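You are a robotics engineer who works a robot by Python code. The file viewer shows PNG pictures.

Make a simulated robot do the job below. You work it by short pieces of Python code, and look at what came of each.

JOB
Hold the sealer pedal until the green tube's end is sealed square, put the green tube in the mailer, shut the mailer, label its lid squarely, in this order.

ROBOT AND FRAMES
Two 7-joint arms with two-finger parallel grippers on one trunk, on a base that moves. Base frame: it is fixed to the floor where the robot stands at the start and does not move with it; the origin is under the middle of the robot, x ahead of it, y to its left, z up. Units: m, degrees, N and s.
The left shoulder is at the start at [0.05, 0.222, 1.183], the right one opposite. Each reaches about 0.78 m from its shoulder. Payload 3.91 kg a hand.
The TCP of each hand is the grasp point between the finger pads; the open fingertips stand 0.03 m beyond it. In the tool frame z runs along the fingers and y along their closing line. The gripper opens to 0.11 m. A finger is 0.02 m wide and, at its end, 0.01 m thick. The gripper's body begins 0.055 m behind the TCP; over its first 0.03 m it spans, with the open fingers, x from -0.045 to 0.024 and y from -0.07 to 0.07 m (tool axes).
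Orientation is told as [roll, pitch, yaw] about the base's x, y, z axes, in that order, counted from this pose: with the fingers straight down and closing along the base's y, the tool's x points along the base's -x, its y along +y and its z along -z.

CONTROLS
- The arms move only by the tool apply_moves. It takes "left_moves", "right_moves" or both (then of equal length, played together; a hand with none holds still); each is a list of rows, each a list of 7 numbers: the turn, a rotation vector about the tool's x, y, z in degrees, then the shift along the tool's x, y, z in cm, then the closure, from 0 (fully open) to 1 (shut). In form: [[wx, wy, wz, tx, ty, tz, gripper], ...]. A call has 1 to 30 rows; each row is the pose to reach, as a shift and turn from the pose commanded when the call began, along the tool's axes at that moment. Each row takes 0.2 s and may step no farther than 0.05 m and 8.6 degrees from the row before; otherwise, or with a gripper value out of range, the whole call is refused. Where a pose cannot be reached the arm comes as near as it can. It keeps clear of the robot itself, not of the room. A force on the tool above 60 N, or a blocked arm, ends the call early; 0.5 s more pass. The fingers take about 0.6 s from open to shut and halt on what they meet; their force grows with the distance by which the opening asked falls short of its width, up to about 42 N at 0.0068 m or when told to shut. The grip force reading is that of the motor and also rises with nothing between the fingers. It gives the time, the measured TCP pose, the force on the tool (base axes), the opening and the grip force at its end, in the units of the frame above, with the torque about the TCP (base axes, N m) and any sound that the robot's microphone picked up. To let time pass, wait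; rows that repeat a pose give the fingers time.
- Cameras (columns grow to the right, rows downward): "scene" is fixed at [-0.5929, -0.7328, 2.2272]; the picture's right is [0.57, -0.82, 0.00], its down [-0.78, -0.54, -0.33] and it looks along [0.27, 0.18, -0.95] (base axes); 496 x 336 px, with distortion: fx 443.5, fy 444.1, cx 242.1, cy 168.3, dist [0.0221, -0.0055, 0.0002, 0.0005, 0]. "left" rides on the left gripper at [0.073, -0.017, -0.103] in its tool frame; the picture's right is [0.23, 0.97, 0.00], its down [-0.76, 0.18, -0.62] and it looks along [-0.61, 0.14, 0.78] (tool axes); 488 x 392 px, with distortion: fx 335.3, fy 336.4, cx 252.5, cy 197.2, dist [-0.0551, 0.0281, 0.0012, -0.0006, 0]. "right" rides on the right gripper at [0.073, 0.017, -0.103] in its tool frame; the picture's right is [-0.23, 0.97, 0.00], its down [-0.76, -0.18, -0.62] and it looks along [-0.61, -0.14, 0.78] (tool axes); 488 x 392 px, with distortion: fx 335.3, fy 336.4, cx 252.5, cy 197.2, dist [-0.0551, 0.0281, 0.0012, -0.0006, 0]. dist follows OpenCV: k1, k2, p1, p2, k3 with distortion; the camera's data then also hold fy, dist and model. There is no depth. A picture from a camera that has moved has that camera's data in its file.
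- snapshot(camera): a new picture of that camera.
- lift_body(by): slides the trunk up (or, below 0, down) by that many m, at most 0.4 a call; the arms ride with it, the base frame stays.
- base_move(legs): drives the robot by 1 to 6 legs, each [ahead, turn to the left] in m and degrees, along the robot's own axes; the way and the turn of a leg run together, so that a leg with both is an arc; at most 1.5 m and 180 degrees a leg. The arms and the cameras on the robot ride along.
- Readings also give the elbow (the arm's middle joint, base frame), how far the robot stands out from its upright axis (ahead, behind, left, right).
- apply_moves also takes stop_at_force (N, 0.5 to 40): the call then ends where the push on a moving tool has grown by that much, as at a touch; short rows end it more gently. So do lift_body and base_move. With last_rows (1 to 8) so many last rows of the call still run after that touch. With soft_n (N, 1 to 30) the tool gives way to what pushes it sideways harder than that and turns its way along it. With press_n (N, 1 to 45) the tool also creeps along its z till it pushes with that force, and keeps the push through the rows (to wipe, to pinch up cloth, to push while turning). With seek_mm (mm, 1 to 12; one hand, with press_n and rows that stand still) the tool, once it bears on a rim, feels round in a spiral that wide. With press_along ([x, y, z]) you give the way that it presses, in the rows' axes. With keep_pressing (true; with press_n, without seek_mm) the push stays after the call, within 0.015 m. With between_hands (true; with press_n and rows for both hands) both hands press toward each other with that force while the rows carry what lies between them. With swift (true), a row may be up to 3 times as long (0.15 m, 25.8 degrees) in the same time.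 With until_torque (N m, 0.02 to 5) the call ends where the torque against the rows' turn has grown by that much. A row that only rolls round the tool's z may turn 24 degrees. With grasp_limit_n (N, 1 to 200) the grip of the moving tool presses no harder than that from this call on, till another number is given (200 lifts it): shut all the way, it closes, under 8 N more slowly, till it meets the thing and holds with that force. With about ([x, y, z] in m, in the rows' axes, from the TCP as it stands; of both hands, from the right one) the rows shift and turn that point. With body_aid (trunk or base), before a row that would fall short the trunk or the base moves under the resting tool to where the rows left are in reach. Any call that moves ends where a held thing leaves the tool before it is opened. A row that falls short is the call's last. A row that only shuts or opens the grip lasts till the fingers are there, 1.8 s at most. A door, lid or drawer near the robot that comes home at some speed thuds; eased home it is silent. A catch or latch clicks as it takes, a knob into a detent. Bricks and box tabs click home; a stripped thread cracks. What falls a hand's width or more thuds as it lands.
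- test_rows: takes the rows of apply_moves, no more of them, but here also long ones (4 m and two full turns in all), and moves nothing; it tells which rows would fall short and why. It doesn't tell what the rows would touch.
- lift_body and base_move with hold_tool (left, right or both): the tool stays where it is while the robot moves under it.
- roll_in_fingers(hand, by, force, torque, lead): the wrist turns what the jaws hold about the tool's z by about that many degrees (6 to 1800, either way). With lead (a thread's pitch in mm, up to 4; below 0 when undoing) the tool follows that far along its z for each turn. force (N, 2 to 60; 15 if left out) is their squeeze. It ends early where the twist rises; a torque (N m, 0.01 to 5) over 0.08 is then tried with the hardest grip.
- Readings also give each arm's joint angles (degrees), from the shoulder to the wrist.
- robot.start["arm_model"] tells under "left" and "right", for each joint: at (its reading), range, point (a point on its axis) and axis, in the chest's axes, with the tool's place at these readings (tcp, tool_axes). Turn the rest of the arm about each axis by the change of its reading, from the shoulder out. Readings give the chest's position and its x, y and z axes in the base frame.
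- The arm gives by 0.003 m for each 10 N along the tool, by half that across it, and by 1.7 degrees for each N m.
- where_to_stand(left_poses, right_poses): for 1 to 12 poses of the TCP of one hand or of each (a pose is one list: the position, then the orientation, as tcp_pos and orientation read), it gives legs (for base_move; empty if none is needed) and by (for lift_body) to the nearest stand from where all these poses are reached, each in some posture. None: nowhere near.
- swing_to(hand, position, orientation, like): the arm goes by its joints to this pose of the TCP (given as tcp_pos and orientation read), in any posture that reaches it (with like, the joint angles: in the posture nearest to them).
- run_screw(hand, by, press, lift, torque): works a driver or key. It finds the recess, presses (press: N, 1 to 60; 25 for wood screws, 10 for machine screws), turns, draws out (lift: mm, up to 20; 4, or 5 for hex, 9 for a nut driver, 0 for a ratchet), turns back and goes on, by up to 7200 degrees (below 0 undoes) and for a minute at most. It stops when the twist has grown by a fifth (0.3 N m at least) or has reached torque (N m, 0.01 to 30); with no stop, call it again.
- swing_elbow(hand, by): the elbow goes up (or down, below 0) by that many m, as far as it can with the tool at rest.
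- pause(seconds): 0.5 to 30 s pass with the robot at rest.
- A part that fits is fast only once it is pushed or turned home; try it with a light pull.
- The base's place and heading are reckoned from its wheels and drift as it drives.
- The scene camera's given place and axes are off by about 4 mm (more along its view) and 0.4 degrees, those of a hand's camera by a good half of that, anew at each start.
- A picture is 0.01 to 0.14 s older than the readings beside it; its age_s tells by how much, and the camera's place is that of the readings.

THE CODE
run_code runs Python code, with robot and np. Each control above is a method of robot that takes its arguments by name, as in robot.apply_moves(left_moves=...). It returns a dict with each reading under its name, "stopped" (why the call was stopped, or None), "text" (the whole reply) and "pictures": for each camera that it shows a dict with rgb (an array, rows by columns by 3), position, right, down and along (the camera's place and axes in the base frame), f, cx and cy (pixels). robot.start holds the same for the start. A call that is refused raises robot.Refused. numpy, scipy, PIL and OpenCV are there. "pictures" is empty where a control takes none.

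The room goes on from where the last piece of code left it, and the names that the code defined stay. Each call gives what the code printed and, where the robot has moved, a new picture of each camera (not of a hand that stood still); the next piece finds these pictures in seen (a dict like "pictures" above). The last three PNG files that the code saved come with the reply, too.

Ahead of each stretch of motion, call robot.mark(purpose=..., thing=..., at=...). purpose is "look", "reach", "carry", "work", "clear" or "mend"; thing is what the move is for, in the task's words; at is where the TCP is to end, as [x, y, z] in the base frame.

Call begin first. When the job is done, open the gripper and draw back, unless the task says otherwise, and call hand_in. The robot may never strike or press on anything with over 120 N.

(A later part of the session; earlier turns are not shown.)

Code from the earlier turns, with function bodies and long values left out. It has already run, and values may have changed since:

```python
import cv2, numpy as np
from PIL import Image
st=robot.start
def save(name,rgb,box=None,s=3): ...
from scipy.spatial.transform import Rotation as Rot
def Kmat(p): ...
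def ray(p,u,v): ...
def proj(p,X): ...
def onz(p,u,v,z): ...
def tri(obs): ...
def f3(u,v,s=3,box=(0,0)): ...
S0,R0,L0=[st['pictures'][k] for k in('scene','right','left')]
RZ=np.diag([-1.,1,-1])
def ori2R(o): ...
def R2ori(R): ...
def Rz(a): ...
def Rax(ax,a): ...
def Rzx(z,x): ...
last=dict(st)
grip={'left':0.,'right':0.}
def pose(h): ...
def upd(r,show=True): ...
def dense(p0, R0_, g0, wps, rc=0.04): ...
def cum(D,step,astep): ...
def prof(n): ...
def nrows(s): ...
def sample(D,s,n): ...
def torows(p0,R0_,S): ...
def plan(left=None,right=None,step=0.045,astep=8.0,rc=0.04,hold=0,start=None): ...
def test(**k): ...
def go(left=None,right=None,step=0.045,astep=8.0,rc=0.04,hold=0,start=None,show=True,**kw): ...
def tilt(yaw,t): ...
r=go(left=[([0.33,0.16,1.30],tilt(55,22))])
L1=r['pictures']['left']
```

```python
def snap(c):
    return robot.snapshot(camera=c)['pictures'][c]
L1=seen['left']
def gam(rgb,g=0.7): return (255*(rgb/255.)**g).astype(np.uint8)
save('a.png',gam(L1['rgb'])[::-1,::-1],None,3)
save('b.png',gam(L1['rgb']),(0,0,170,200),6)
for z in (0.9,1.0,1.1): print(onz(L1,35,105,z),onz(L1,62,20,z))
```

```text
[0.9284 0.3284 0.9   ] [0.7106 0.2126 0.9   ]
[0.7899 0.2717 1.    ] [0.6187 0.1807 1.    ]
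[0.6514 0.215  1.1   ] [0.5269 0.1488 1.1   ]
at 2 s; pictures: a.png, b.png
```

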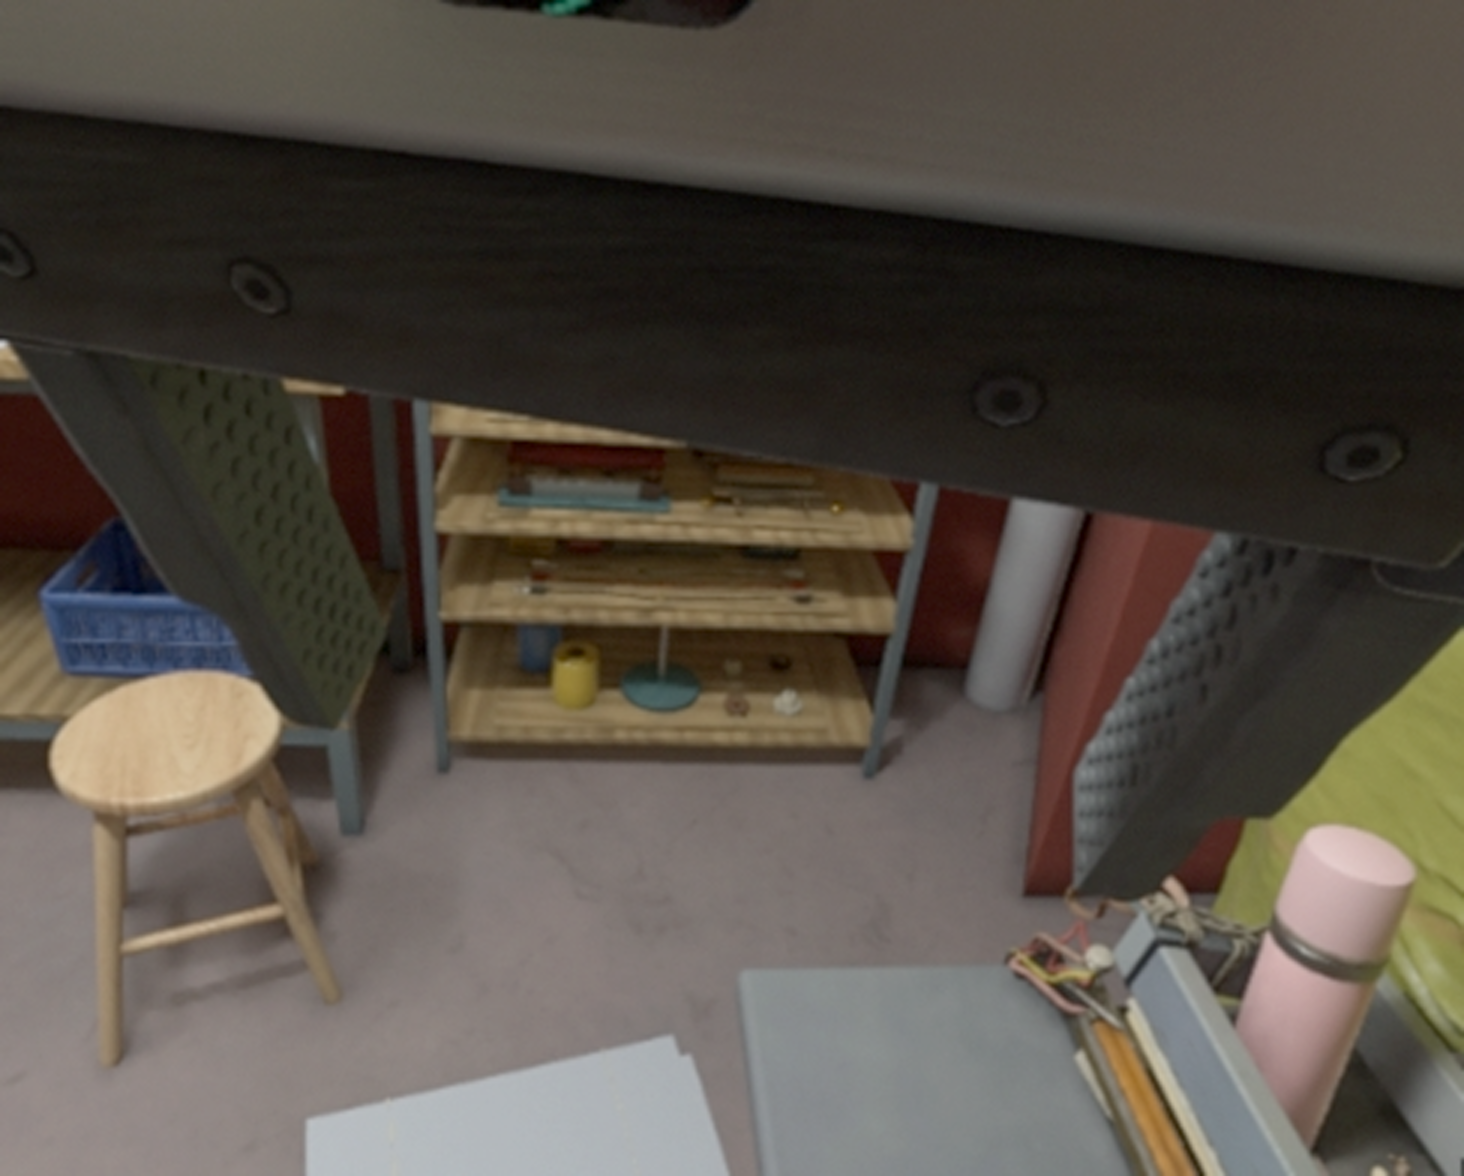

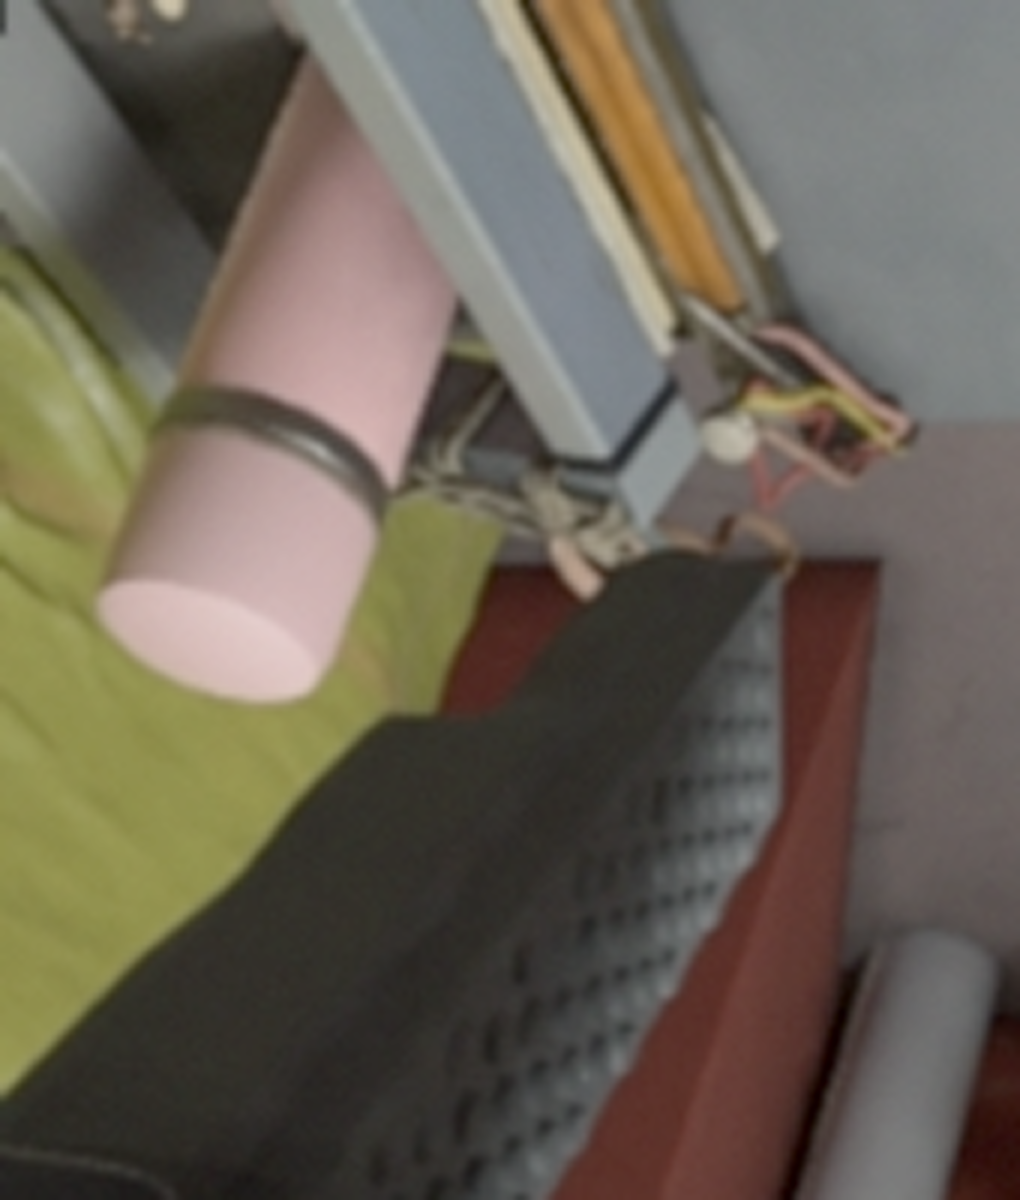

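```python
TH=-17.8
Q=Rz(TH)   # room frame -> base
def W(x,y,z): return Q@np.array([x,y,z],float)
def U(p): return Q.T@np.array(p,float)
print([U(onz(S0,*f3(*a),0.77)) for a in [(834,408),(259,826),(1167,798),(820,463),(704,545)]])
print('knee',U(onz(S0,*f3(697,290),0.45)),onz(S0,*f3(697,290),0.45))
c,s_=np.cos(np.radians(-107.8)),np.sin(np.radians(-107.8))
pr=Rz(-107.8)@np.array([0.056+0.12,-0.478,1.27])
robot.mark(purpose="reach",thing="green tube",at=[float(v) for v in pr])
r=upd(robot.base_move(legs=[[0,-107.8],[0.12,0]]))
```

```text
[array([ 0.141 , -0.4612,  0.77  ]), array([-0.6501, -0.4623,  0.77  ]), array([ 0.1377, -1.0314,  0.77  ]), array([ 0.084 , -0.5054,  0.77  ]), array([-0.0845, -0.5025,  0.77  ])]
knee [ 0.2048 -0.096   0.45  ] [ 0.1657 -0.154   0.45  ]
clock: 15.6
left_tcp_pos: [0.0101, -0.4789, 1.2972]
left_orientation: [0.2, -22.0, -53.6]
left_ft_force: [-0.5, -0.1, -0.6]
left_torque: [0.04, -0.02, 0.02]
left_gripper_width: 0.1102
left_grasp_force: 0.1
left_joint angles: [151.3, 31.6, -103.3, 102.9, -54.7, 111.1, -60.6]
left_elbow: [0.2501, -0.3995, 1.4112]
right_tcp_pos: [-0.5092, -0.0165, 1.2697]
right_orientation: [-0.1, 0.1, -108.3]
right_ft_force: [-0.5, -0.7, 0.7]
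right_torque: [0.03, 0.01, -0.05]
right_gripper_width: 0.1103
right_grasp_force: 0.1
right_joint angles: [138.0, 4.3, 52.9, 108.0, 34.8, 96.4, 47.6]
right_elbow: [-0.3593, -0.2578, 1.4135]
trunk travel left (down, up): [-0.425, 0.058]
robot x, y, heading: [-0.0376, -0.1139, -108.6]
stands out: [0.396, 0.293, 0.425, 0.548]
chest position: [-0.0372, -0.1141, 1.1821]
chest axes: [[-0.3146, -0.9492, -0.0007], [0.9492, -0.3146, 0.0], [-0.0002, -0.0007, 1.0]]
at 16 s; pictures: scene, right, left
```

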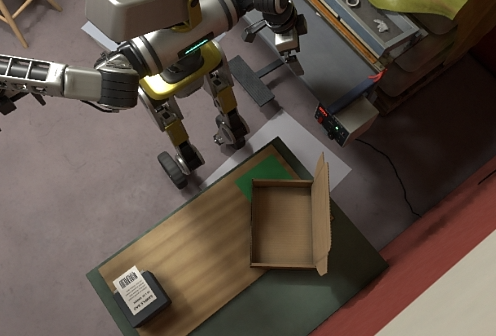

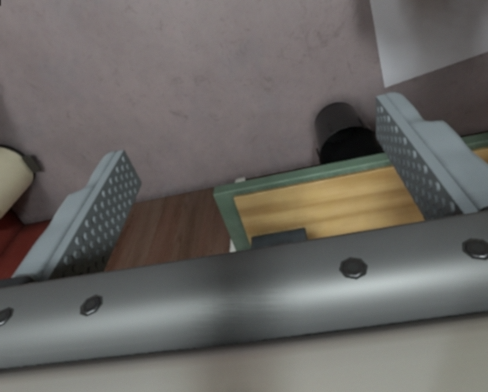

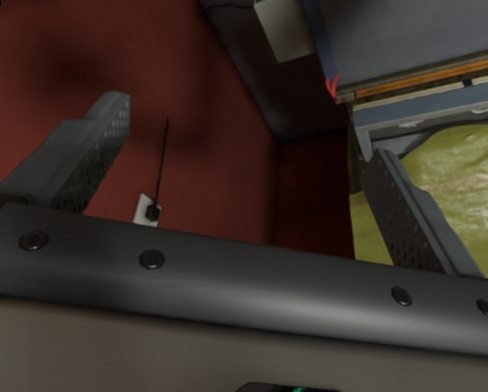

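```python
def Rw(yaw,t=0,roll=0): return Q@Rz(yaw)@ori2R([roll,-t,0])
print(U(pose('left')[0]),U(pose('right')[0]))
kw=dict(left=[(W(0.16,-0.47,1.16),Rw(-105,0))],right=[(W(-0.13,-0.43,1.10),Rw(-65,0))])
test(**kw)
robot.mark(purpose="reach",thing="green tube",at=W(-0.13,-0.43,1.10).tolist())
r=go(**kw)
L2,R2,S2=snap('left'),snap('right'),snap('scene')
save('a.png',L2['rgb'][::-1,::-1],None,3)
save('b.png',R2['rgb'][::-1,::-1],None,3)
```

```text
[ 0.156  -0.4529  1.2972] [-0.4798 -0.1714  1.2697]
right hand would fall short: row 6, 7, 8, 9, 10, 11, 12, 13 (row 6: joint 2, 6 at its end (1 is at the shoulder); short by 0.004 m and 0.0 degrees; another posture of the arm reaches the last pose; with body_aid the robot looks for a place from which the rows are in reach)
clock: 17.4
left_tcp_pos: [0.0108, -0.4862, 1.2347]
left_orientation: [3.6, -12.0, -86.3]
left_ft_force: [0.0, 0.6, 1.3]
left_torque: [-0.02, 0.02, -0.02]
left_gripper_width: 0.1102
left_grasp_force: 0.1
left_joint angles: [139.6, 40.8, -98.1, 112.5, -58.0, 103.0, -87.4]
left_elbow: [0.2799, -0.4397, 1.3605]
right_tcp_pos: [-0.3933, -0.1741, 1.1946]
right_orientation: [-0.5, 0.0, -97.0]
right_ft_force: [0.2, 0.3, -0.6]
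right_torque: [0.0, -0.01, 0.0]
right_gripper_width: 0.1103
right_grasp_force: 0.2
right_joint angles: [100.6, -24.0, 40.2, 137.0, 39.8, 114.7, 39.2]
right_elbow: [-0.244, -0.3796, 1.2487]
right hand out of reach, approached as far as the arm can: row 6 (row 6: joint 2, 6 at its end (1 is at the shoulder); short by 0.008 m and 0.0 degrees)
left joints allow a turn about the tool's z of: [90.0, -270.0]
right joints allow a turn about the tool's z of: [130.0, -210.0]
trunk travel left (down, up): [-0.425, 0.058]
robot x, y, heading: [-0.0378, -0.1144, -108.6]
stands out: [0.393, 0.293, 0.464, 0.389]
chest position: [-0.0371, -0.1139, 1.1821]
chest axes: [[-0.3147, -0.9492, 0.0002], [0.9492, -0.3147, 0.0], [0.0, 0.0002, 1.0]]
at 17 s; pictures: scene, right, left, a.png, b.png
```

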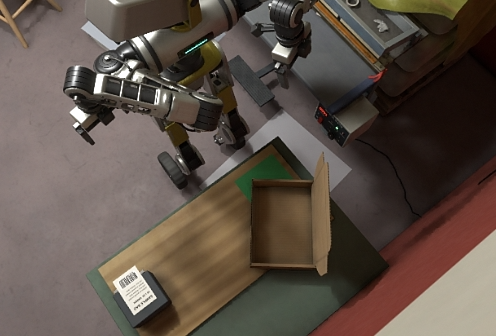

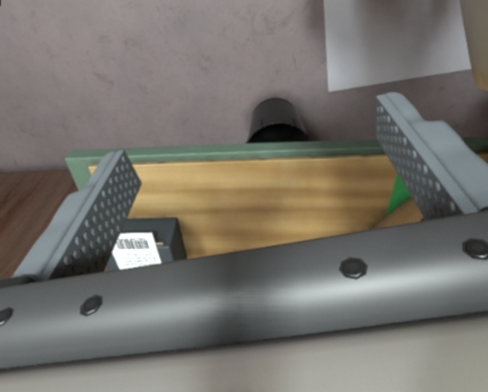

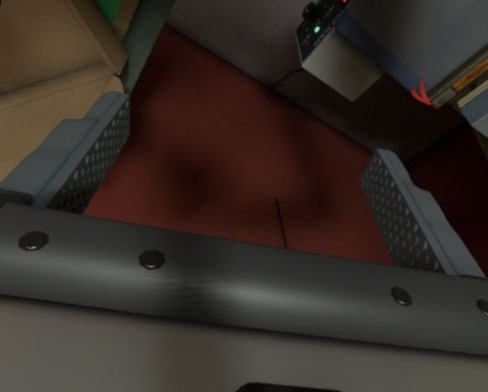

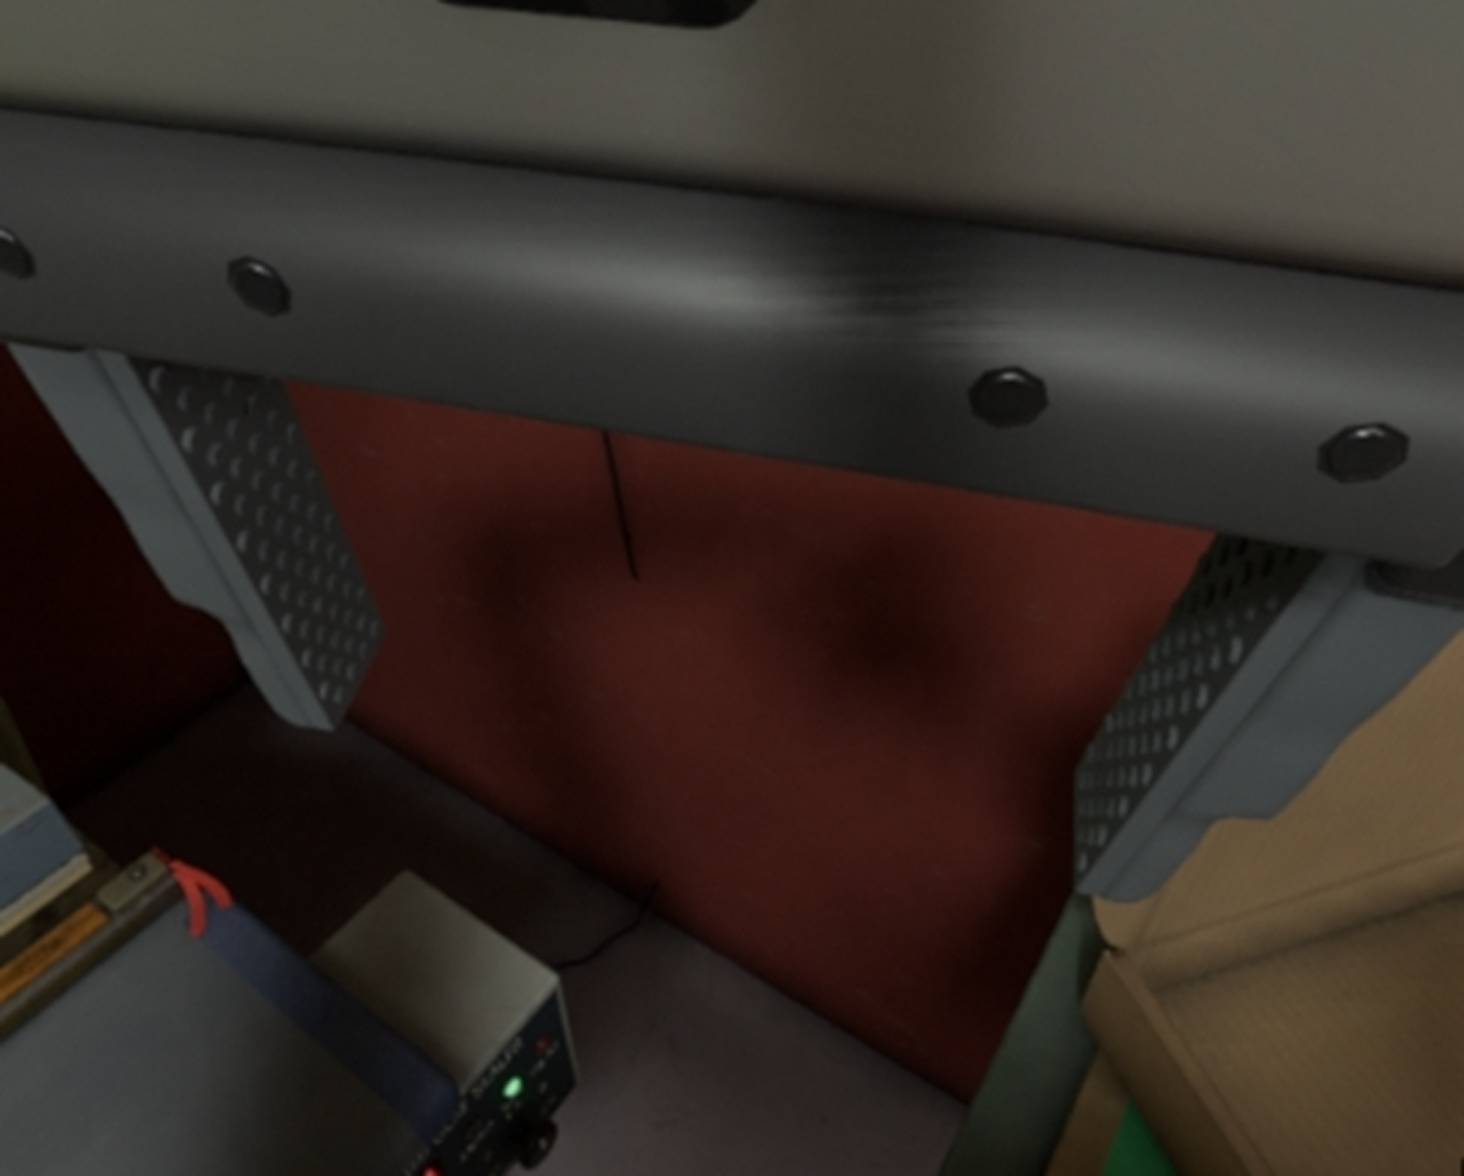

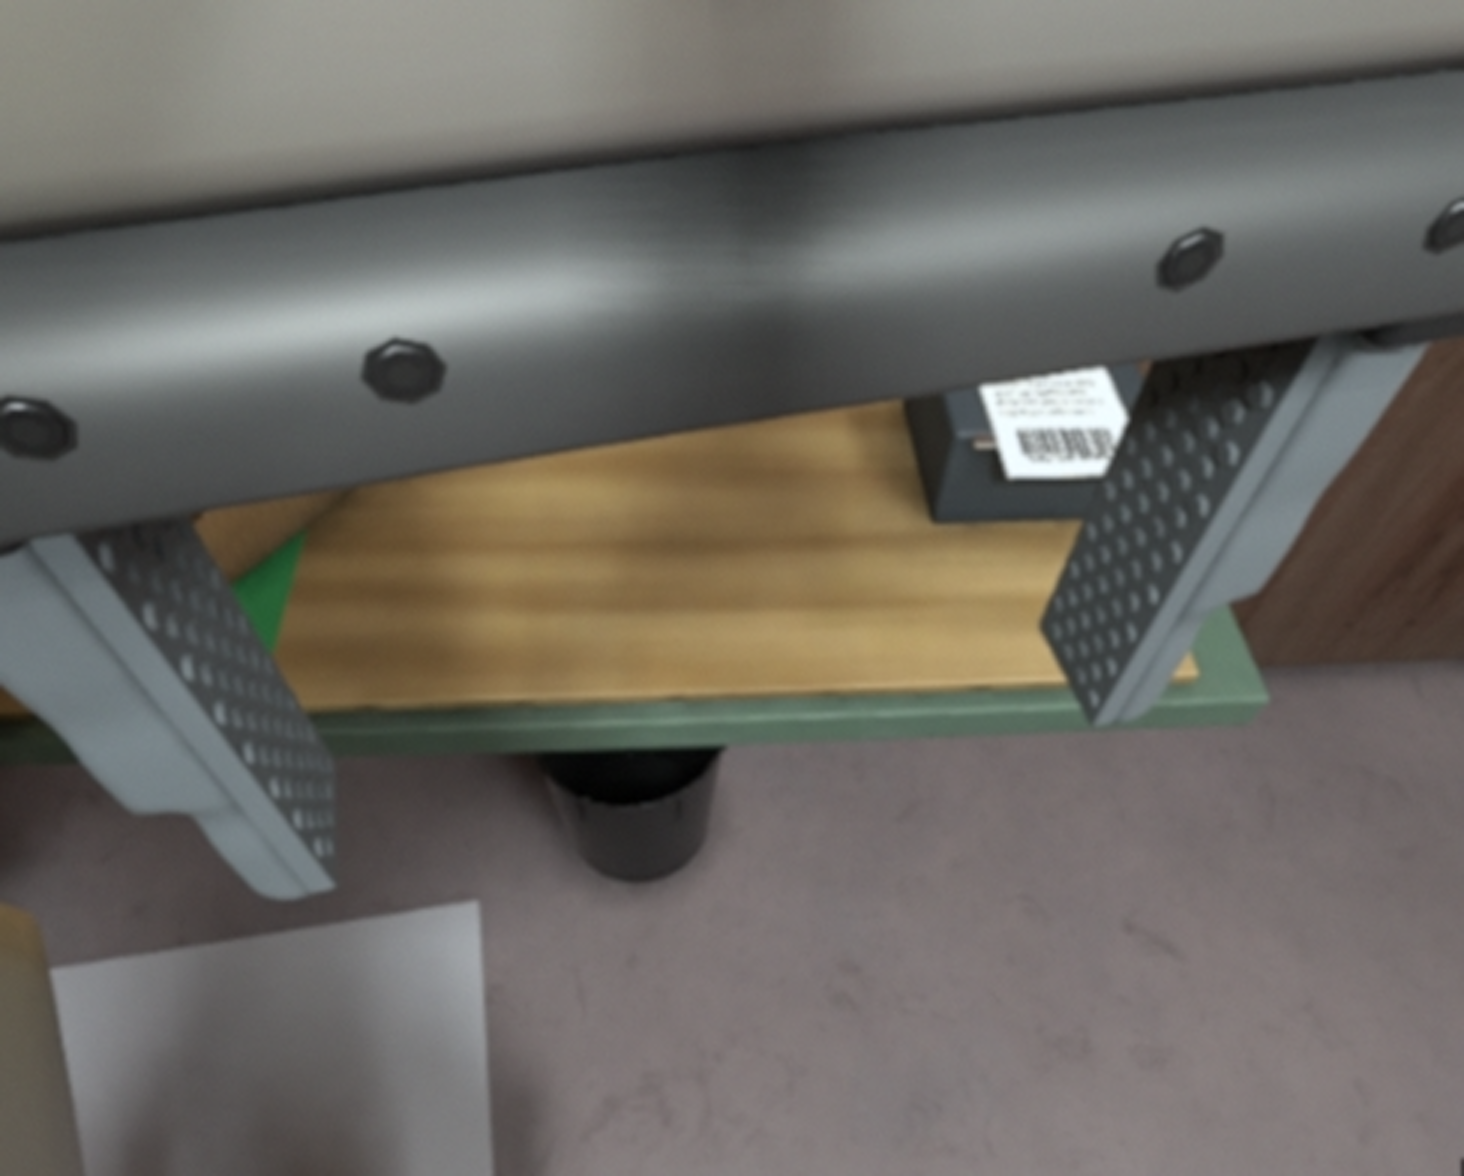

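```python
from scipy.optimize import least_squares
AM=st['arm_model']
def fk(h,q,full=False):
    m=AM[h];R=np.eye(3);t=np.zeros(3);pts=[]
    for i in range(7):
        a=np.array(m['axis'][i]);p=np.array(m['point'][i]);pts.append(R@p+t)
        Ri=Rax(a,q[i]-m['at'][i]); t=R@(p-Ri@p)+t; R=R@Ri
    T=np.array(m['tool_axes']).T
    P=R@np.array(m['tcp'])+t
    return (P,R@T,np.array(pts)) if full else (P,R@T)
def chest(): return np.array(last['chest position']),np.array(last['chest axes']).T
c,Rc=chest()
for h in('left','right'):
    P,R=fk(h,last[h+'_joint angles']);print(c+Rc@P,last[h+'_tcp_pos'],R2ori(Rc@R))
print(U(pose('left')[0]),U(pose('right')[0]))
kw=dict(left=[(W(0.16,-0.47,1.16),Rw(-105,0))],right=[(W(-0.33,-0.44,1.15),Rw(-72,0)),(W(-0.13,-0.45,1.10),Rw(-65,0))],rc=0.1)
r=test(**kw);print(r.keys(),{k:v for k,v in r.items() if k!='text'})
print('table corner',[ (U(x[0]),x[1]) for x in [tri([(S0,*f3(259,826)),(R2,*f3(1463-1267,1175-697))]),tri([(S0,*f3(295,806)),(R2,*f3(1463-1196,1175-672))]),tri([(S0,*f3(405,797)),(R2,*f3(1463-1007,1175-479))])]])
```

```text
[ 0.011  -0.4855  1.2333] [0.0108, -0.4862, 1.2347] [  3.6205 -12.0048 -86.2811]
[-0.3924 -0.1726  1.1936] [-0.3933, -0.1741, 1.1946] [ -0.3391   0.0576 -96.9329]
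[ 0.1589 -0.4596  1.2347] [-0.3213 -0.286   1.1946]
right hand would fall short: row 1, 2, 3, 4, 5, 6, 7, 8, 9, 10 (row 1: joint 2, 6 at its end (1 is at the shoulder); short by 0.015 m and 1.0 degrees; another posture of the arm reaches the last pose; with body_aid the robot looks for a place from which the rows are in reach)
dict_keys(['stopped', 'text', 'right hand would fall short', 'pictures']) {'stopped': None, 'right hand would fall short': 'row 1, 2, 3, 4, 5, 6, 7, 8, 9, 10 (row 1: joint 2, 6 at its end (1 is at the shoulder); short by 0.015 m and 1.0 degrees; another posture of the arm reaches the last pose; with body_aid the robot looks for a place from which the rows are in reach)', 'pictures': {}}
table corner [(array([-0.635 , -0.4827,  0.8419]), [0.0002, 0.0002]), (array([-0.5933, -0.4918,  0.855 ]), [0.0001, 0.0001]), (array([-0.4919, -0.5689,  0.9249]), [0.0007, 0.0007])]
at 17 s; pictures: scene
```

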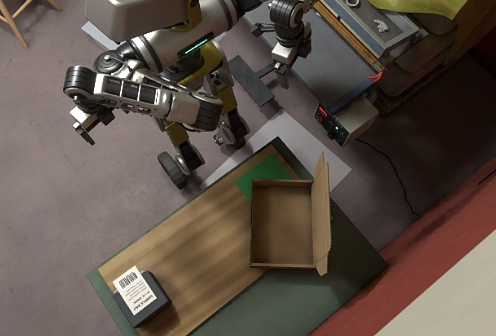

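```python
def ik(h,p,R,like,w=0.002,ch=None,margin=4):
    c,Rc=ch or chest();pl=Rc.T@(np.array(p)-c);Rl=Rc.T@R
    rg=np.array(AM[h]['range']);like=np.clip(np.array(like,float),rg[:,0]+margin+.1,rg[:,1]-margin-.1)
    def f(q):
        P,Rr=fk(h,q);return np.r_[(P-pl)*100,Rot.from_matrix(Rl.T@Rr).as_rotvec()*20,w*(q-like)]
    s=least_squares(f,like,bounds=(rg[:,0]+margin,rg[:,1]-margin));e=f(s.x)
    return s.x,np.linalg.norm(e[:3]),np.degrees(np.linalg.norm(e[3:6])/20)
def armpts(h,q,ch=None):
    c,Rc=ch or chest();P,R,pts=fk(h,q,True);return U(c+Rc@pts[3]),U(c+Rc@pts[5]),U(c+Rc@P),Q.T@Rc@R
zb=0.85
print('green',[U(onz(S0,*f3(*a),zb)) for a in [(820,463),(704,545),(880,538),(751,606)]])
print('mailer rim',[U(onz(S0,*f3(*a,7,(220,130)),zb+0.055)) for a in [(226,342),(655,352),(668,958),(212,958)]])
print('mailer floor',[U(onz(S0,*f3(*a,7,(220,130)),zb+0.003)) for a in [(238,402),(635,402),(648,935)]])
tp=W(-0.12,-0.46,1.12);tR=Rw(-70,0)
q,e,ea=ik('right',tp,tR,[100,30,-70,100,-55,95,-70]);print(q,e,ea)
q0=np.array(last['right_joint angles'])
for t in np.linspace(0,1,7):
    a=armpts('right',q0*(1-t)+q*t);print(a[0],a[1],a[2],a[3][:,2])
```

```text
green [array([ 0.0607, -0.5259,  0.85  ]), array([-0.0985, -0.5231,  0.85  ]), array([ 0.0577, -0.6333,  0.85  ]), array([-0.1   , -0.6079,  0.85  ])]
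mailer rim [array([-0.059 , -0.5632,  0.905 ]), array([ 0.0898, -0.6836,  0.905 ]), array([-0.0786, -0.8883,  0.905 ]), array([-0.2298, -0.7723,  0.905 ])]
mailer floor [array([-0.0614, -0.577 ,  0.853 ]), array([ 0.0837, -0.6886,  0.853 ]), array([-0.0688, -0.876 ,  0.853 ])]
[  98.7481   37.4939  -73.1464  118.1345  -72.8576  105.9036 -116.4589] 0.0004433081492442564 0.0016163674646784592
[-0.1165 -0.4383  1.2481] [-0.3197 -0.2842  1.3836] [-0.3208 -0.2843  1.1936] [-0.006  -0.0001 -1.    ]
[-0.1622 -0.4511  1.2524] [-0.2826 -0.2549  1.4267] [-0.2956 -0.2234  1.2398] [-0.0686  0.1657 -0.9838]
[-0.2086 -0.457   1.2532] [-0.227  -0.2474  1.4511] [-0.2316 -0.1905  1.2699] [-0.0243  0.3001 -0.9536]
[-0.2553 -0.4561  1.2507] [-0.1671 -0.2696  1.4528] [-0.151  -0.2048  1.2749] [ 0.0845  0.3418 -0.936 ]
[-0.3018 -0.4484  1.245 ] [-0.1201 -0.3205  1.4293] [-0.0872 -0.269   1.2494] [ 0.1731  0.2711 -0.9469]
[-0.3476 -0.4332  1.2364] [-0.1014 -0.3898  1.3809] [-0.0716 -0.3652  1.1948] [ 0.157   0.1296 -0.9791]
[-0.3915 -0.41    1.2255] [-0.12 -0.46  1.31] [-0.12 -0.46  1.12] [ 0.  0. -1.]
at 17 s; pictures: none, as the robot has not moved
```

```python
def go(left=None,right=None,step=0.045,astep=8.0,rc=0.04,hold=0,start=None,show=True,check=True,**kw):
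    o=plan(left,right,step,astep,rc,hold,start)
    if check:
        t=robot.test_rows(**o)
        if 'fall short' in t['text']: raise RuntimeError(t['text'])
    r=robot.apply_moves(**o,**kw)
    for k,v in o.items(): grip[k.split('_')[0]]=v[-1][6]
    upd(r,False)
    if show: brief(r)
    return r
def brief(r):
    print('t',r.get('clock'),'stopped:',r.get('stopped'))
    for h in('left','right'):
        print(h,'U',U(r[h+'_tcp_pos']),'ori',R2ori(Q.T@ori2R(r[h+'_orientation'])).round(1),'F',U(r[h+'_ft_force']).round(1),'w',r[h+'_gripper_width'],'g',r[h+'_grasp_force'],'q',r[h+'_joint angles'])
    skip=('clock','left_','right_','chest','trunk travel','robot x','stands out','left joints allow','right joints allow')
    for l in r['text'].split('\n'):
        if not l.startswith(skip): print('  ',l)
def swing(h,p,R,like=None):
    k=dict(hand=h,position=[float(v) for v in p],orientation=[float(v) for v in R2ori(R)])
    if like is not None:k['like']=[float(v) for v in like]
    r=upd(robot.swing_to(**k),False);brief(r);return r
robot.mark(purpose="reach",thing="green tube",at=tp.tolist())
r=swing('right',tp,tR,q)
R3=snap('right')
save('b.png',R3['rgb'][::-1,::-1],None,3)
```

```text
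t 22.2 stopped: None
left U [ 0.1589 -0.4598  1.2346] ori [  3.6 -12.  -68.4] F [-0.2  0.2  0.5] w 0.1102 g 0.1 q [140.2, 40.7, -99.1, 112.6, -57.8, 102.4, -87.6]
right U [-0.1188 -0.4603  1.1195] ori [  0.   -0.2 -70. ] F [ 0.6 -0.8  0. ] w 0.1103 g 0.0 q [96.0, 36.9, -70.3, 118.5, -74.2, 107.8, -115.6]
at 22 s; pictures: scene, right, b.png
```

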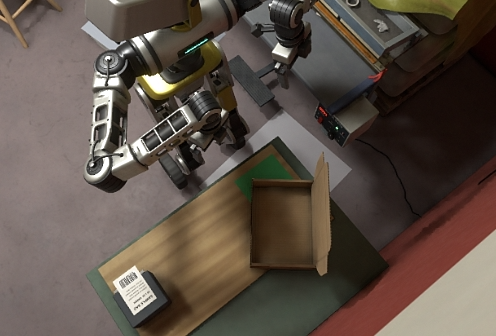

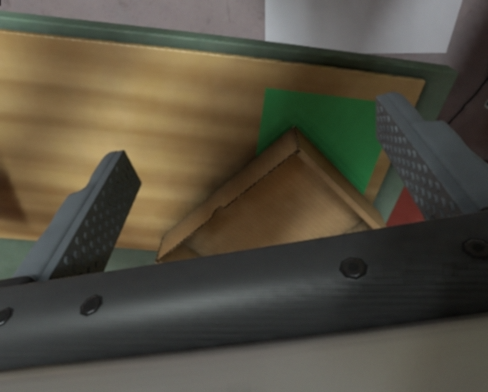

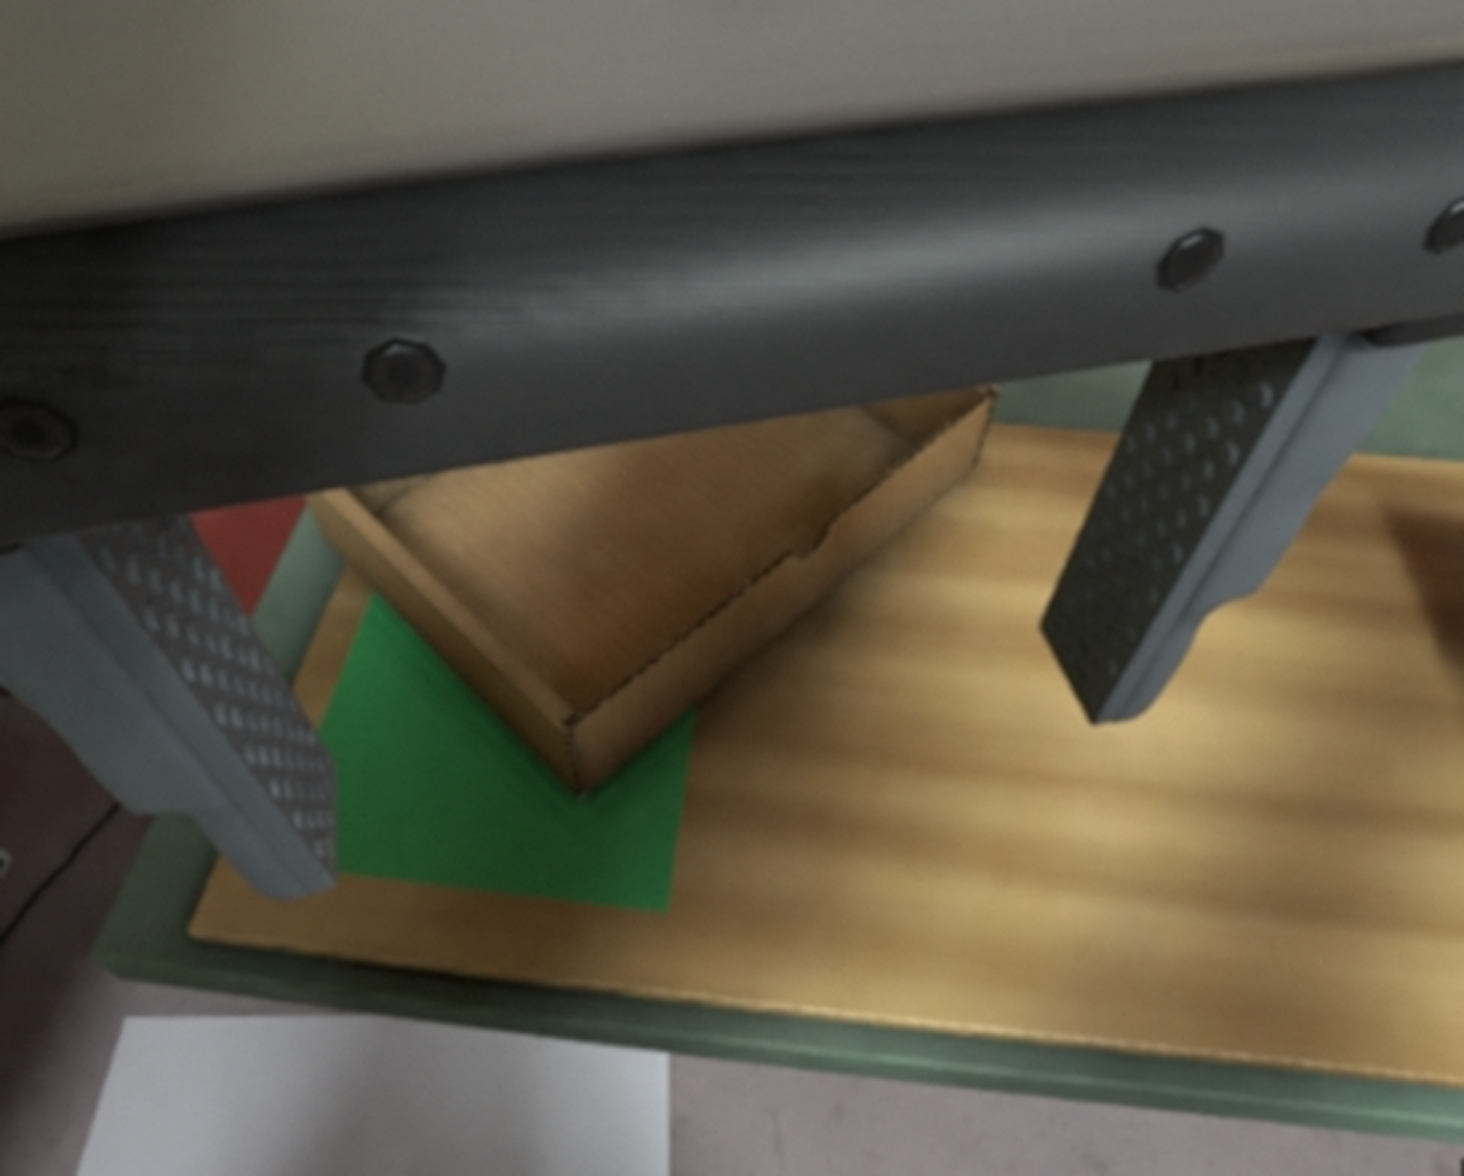

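```python
def ortho(p,z,x0,x1,y0,y1,res=0.001):
    xs=np.arange(x0,x1,res);ys=np.arange(y1,y0,-res)
    X,Y=np.meshgrid(xs,ys);P=np.stack([X.ravel(),Y.ravel(),np.full(X.size,z)],1)@Q.T
    d=P-p['position'];c=np.stack([d@p['right'],d@p['down'],d@p['along']],1)
    x=c[:,0]/c[:,2];y=c[:,1]/c[:,2];r2=x*x+y*y;k1,k2,p1,p2,k3=p['dist']
    f=1+k1*r2+k2*r2**2
    u=(x*f+2*p1*x*y+p2*(r2+2*x*x))*p['f']+p['cx'];v=(y*f+p1*(r2+2*y*y)+2*p2*x*y)*p['fy']+p['cy']
    bad=(c[:,2]<=0.01)|(r2>1.2);u[bad]=-10;v[bad]=-10
    return cv2.remap(np.ascontiguousarray(p['rgb']),u.reshape(X.shape).astype(np.float32),v.reshape(X.shape).astype(np.float32),cv2.INTER_CUBIC)
ims=[gam(ortho(p,0.765,0.25,1.0,-0.65,0.8,0.0018)) for p in(S0,R0,L0,L1)]
Image.fromarray(np.hstack(ims)).save('a.png')
save('b.png',gam(R3['rgb'],0.6),(245,65,440,225),7)
Image.fromarray(gam(ortho(S0,0.85,-0.75,0.25,-1.1,-0.4,0.0008))).save('c.png')
```

```text
at 22 s; pictures: a.png, b.png, c.png
```

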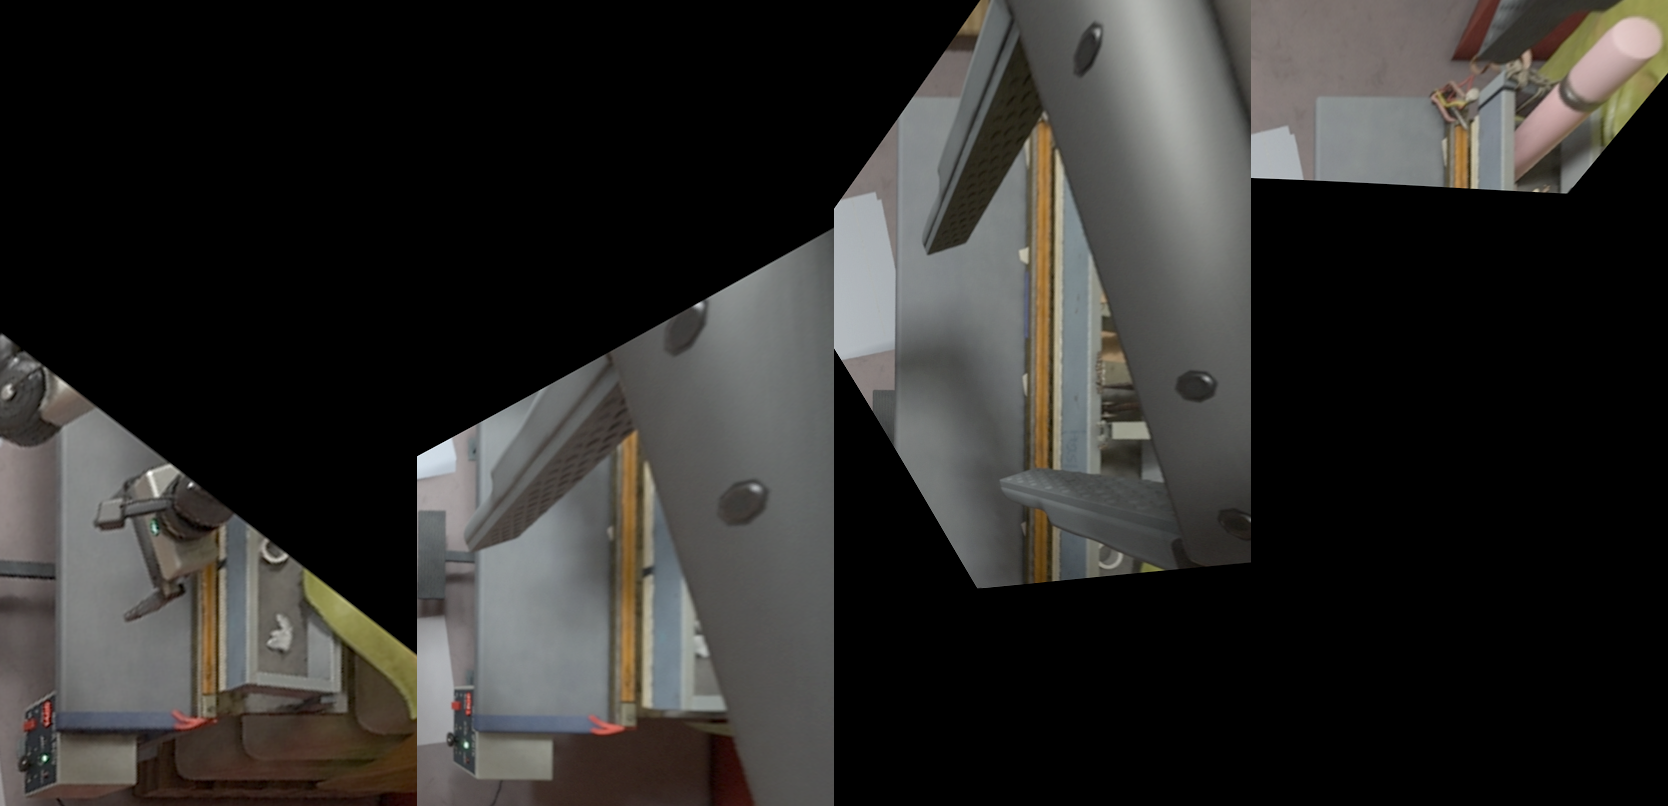

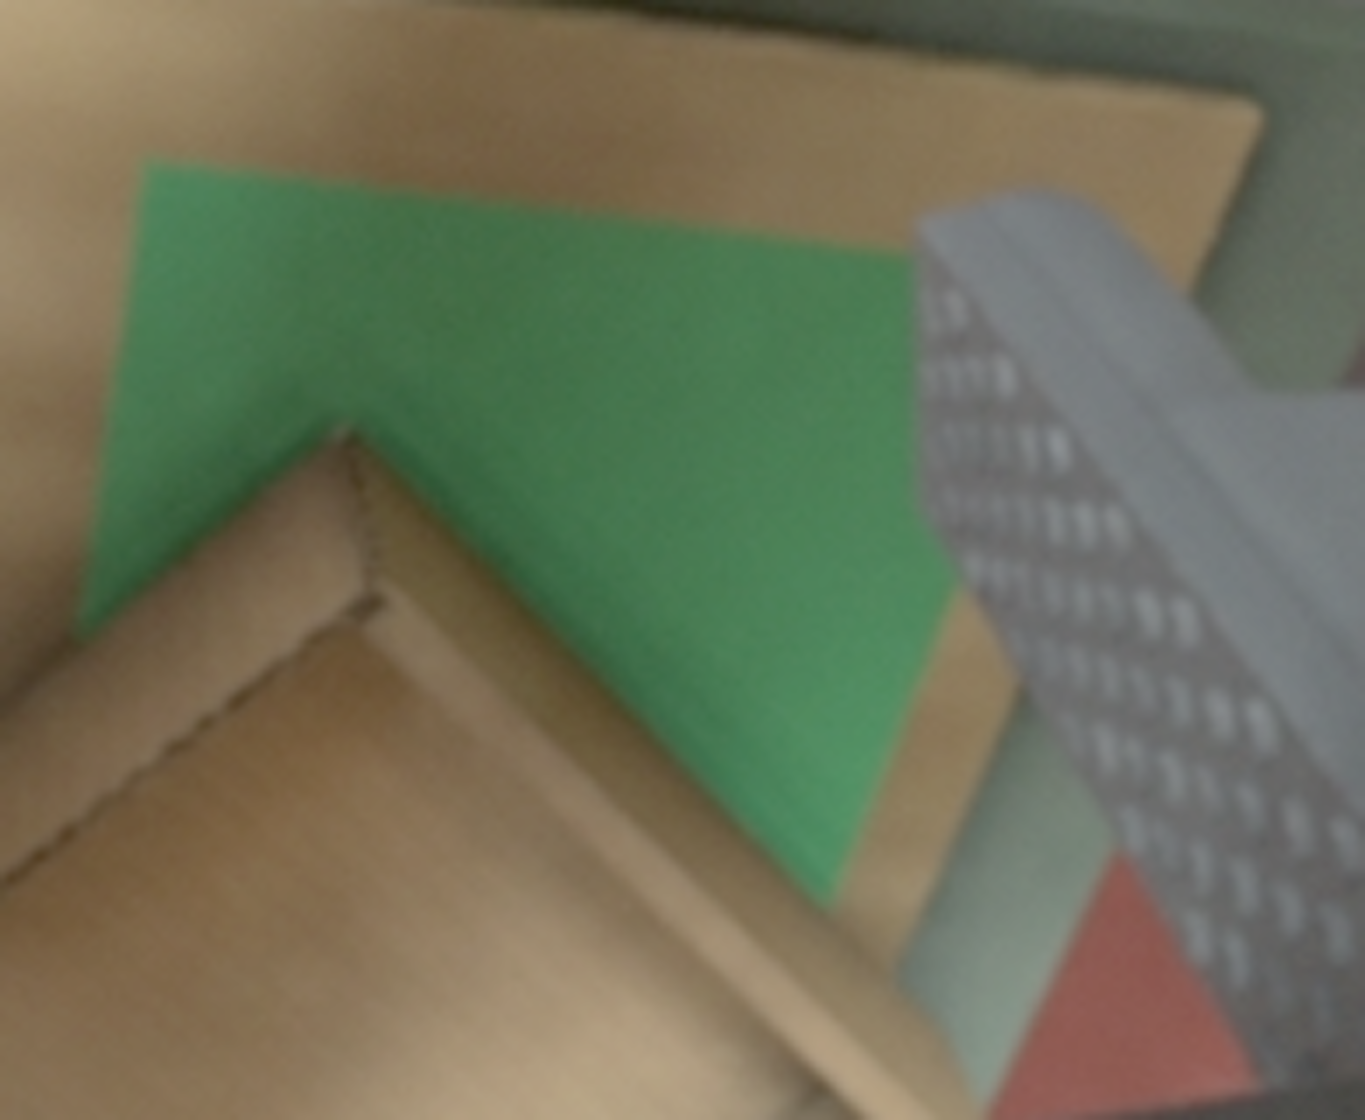

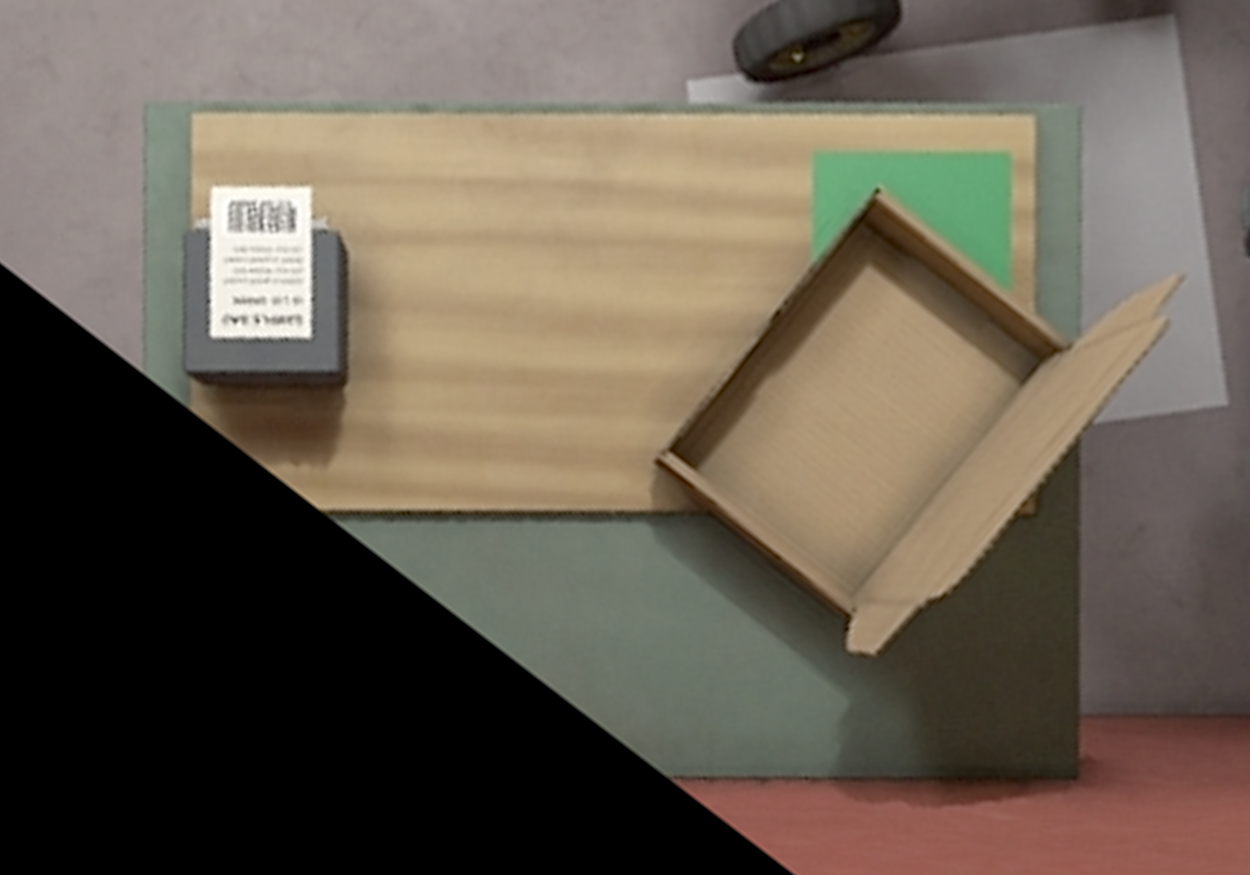

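```python
robot.mark(purpose="look",thing="green tube",at=W(0.27,-0.42,1.33).tolist())
r=go(left=[(W(0.27,-0.42,1.33),Rw(25,18))])
L3=snap('left')
save('a.png',gam(L3['rgb'])[::-1,::-1],None,3)
```

```text
Traceback (most recent call last):
  File "code13", line 3, in <module>
    r=go(left=[(W(0.27,-0.42,1.33),Rw(25,18))])
  File "code11", line 6, in go
    if 'fall short' in t['text']: raise RuntimeError(t['text'])
                                  ^^^^^^^^^^^^^^^^^^^^^^^^^^^^^
RuntimeError: left hand would fall short: row 12, 13, 14 (row 12: joint 1, 6 at its end (1 is at the shoulder); short by 0.012 m and 7.0 degrees; the last pose is in reach with the trunk moved by 0.05 m; with body_aid the robot looks for a place from which the rows are in reach)
at 22 s; pictures: scene
```

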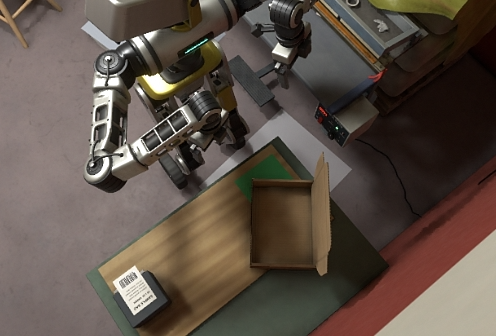

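```python
for p_,y_,t_ in [((0.20,-0.50,1.26),25,20),((0.18,-0.52,1.25),20,20),((0.16,-0.52,1.24),20,18),((0.2,-0.55,1.25),25,20)]:
    print(p_,y_,t_);test(left=[(W(*p_),Rw(y_,t_))])
```

```text
(0.2, -0.5, 1.26) 25 20
every row is in reach
(0.18, -0.52, 1.25) 20 20
every row is in reach
(0.16, -0.52, 1.24) 20 18
every row is in reach
(0.2, -0.55, 1.25) 25 20
every row is in reach
at 22 s; pictures: scene
```

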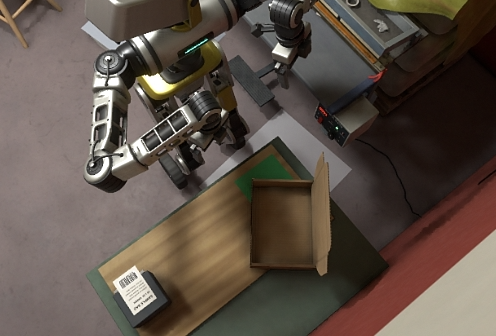

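```python
robot.mark(purpose="look",thing="green tube",at=W(0.20,-0.50,1.26).tolist())
r=go(left=[(W(0.20,-0.50,1.26),Rw(27,22))])
L3=snap('left')
save('a.png',gam(L3['rgb'])[::-1,::-1],None,3)
```

```text
t 25.3 stopped: None
left U [ 0.1986 -0.5013  1.2598] ori [ -0.  -22.1  26.9] F [-1.2 -0.2  0. ] w 0.1102 g 0.0 q [149.3, 25.6, -126.1, 88.0, -46.1, 112.6, -18.5]
right U [-0.1188 -0.4602  1.1196] ori [  0.   -0.2 -70. ] F [ 0.1  0.4 -0.4] w 0.1103 g 0.1 q [97.1, 37.0, -71.1, 118.4, -73.6, 107.2, -115.7]
at 25 s; pictures: scene, left, a.png
```

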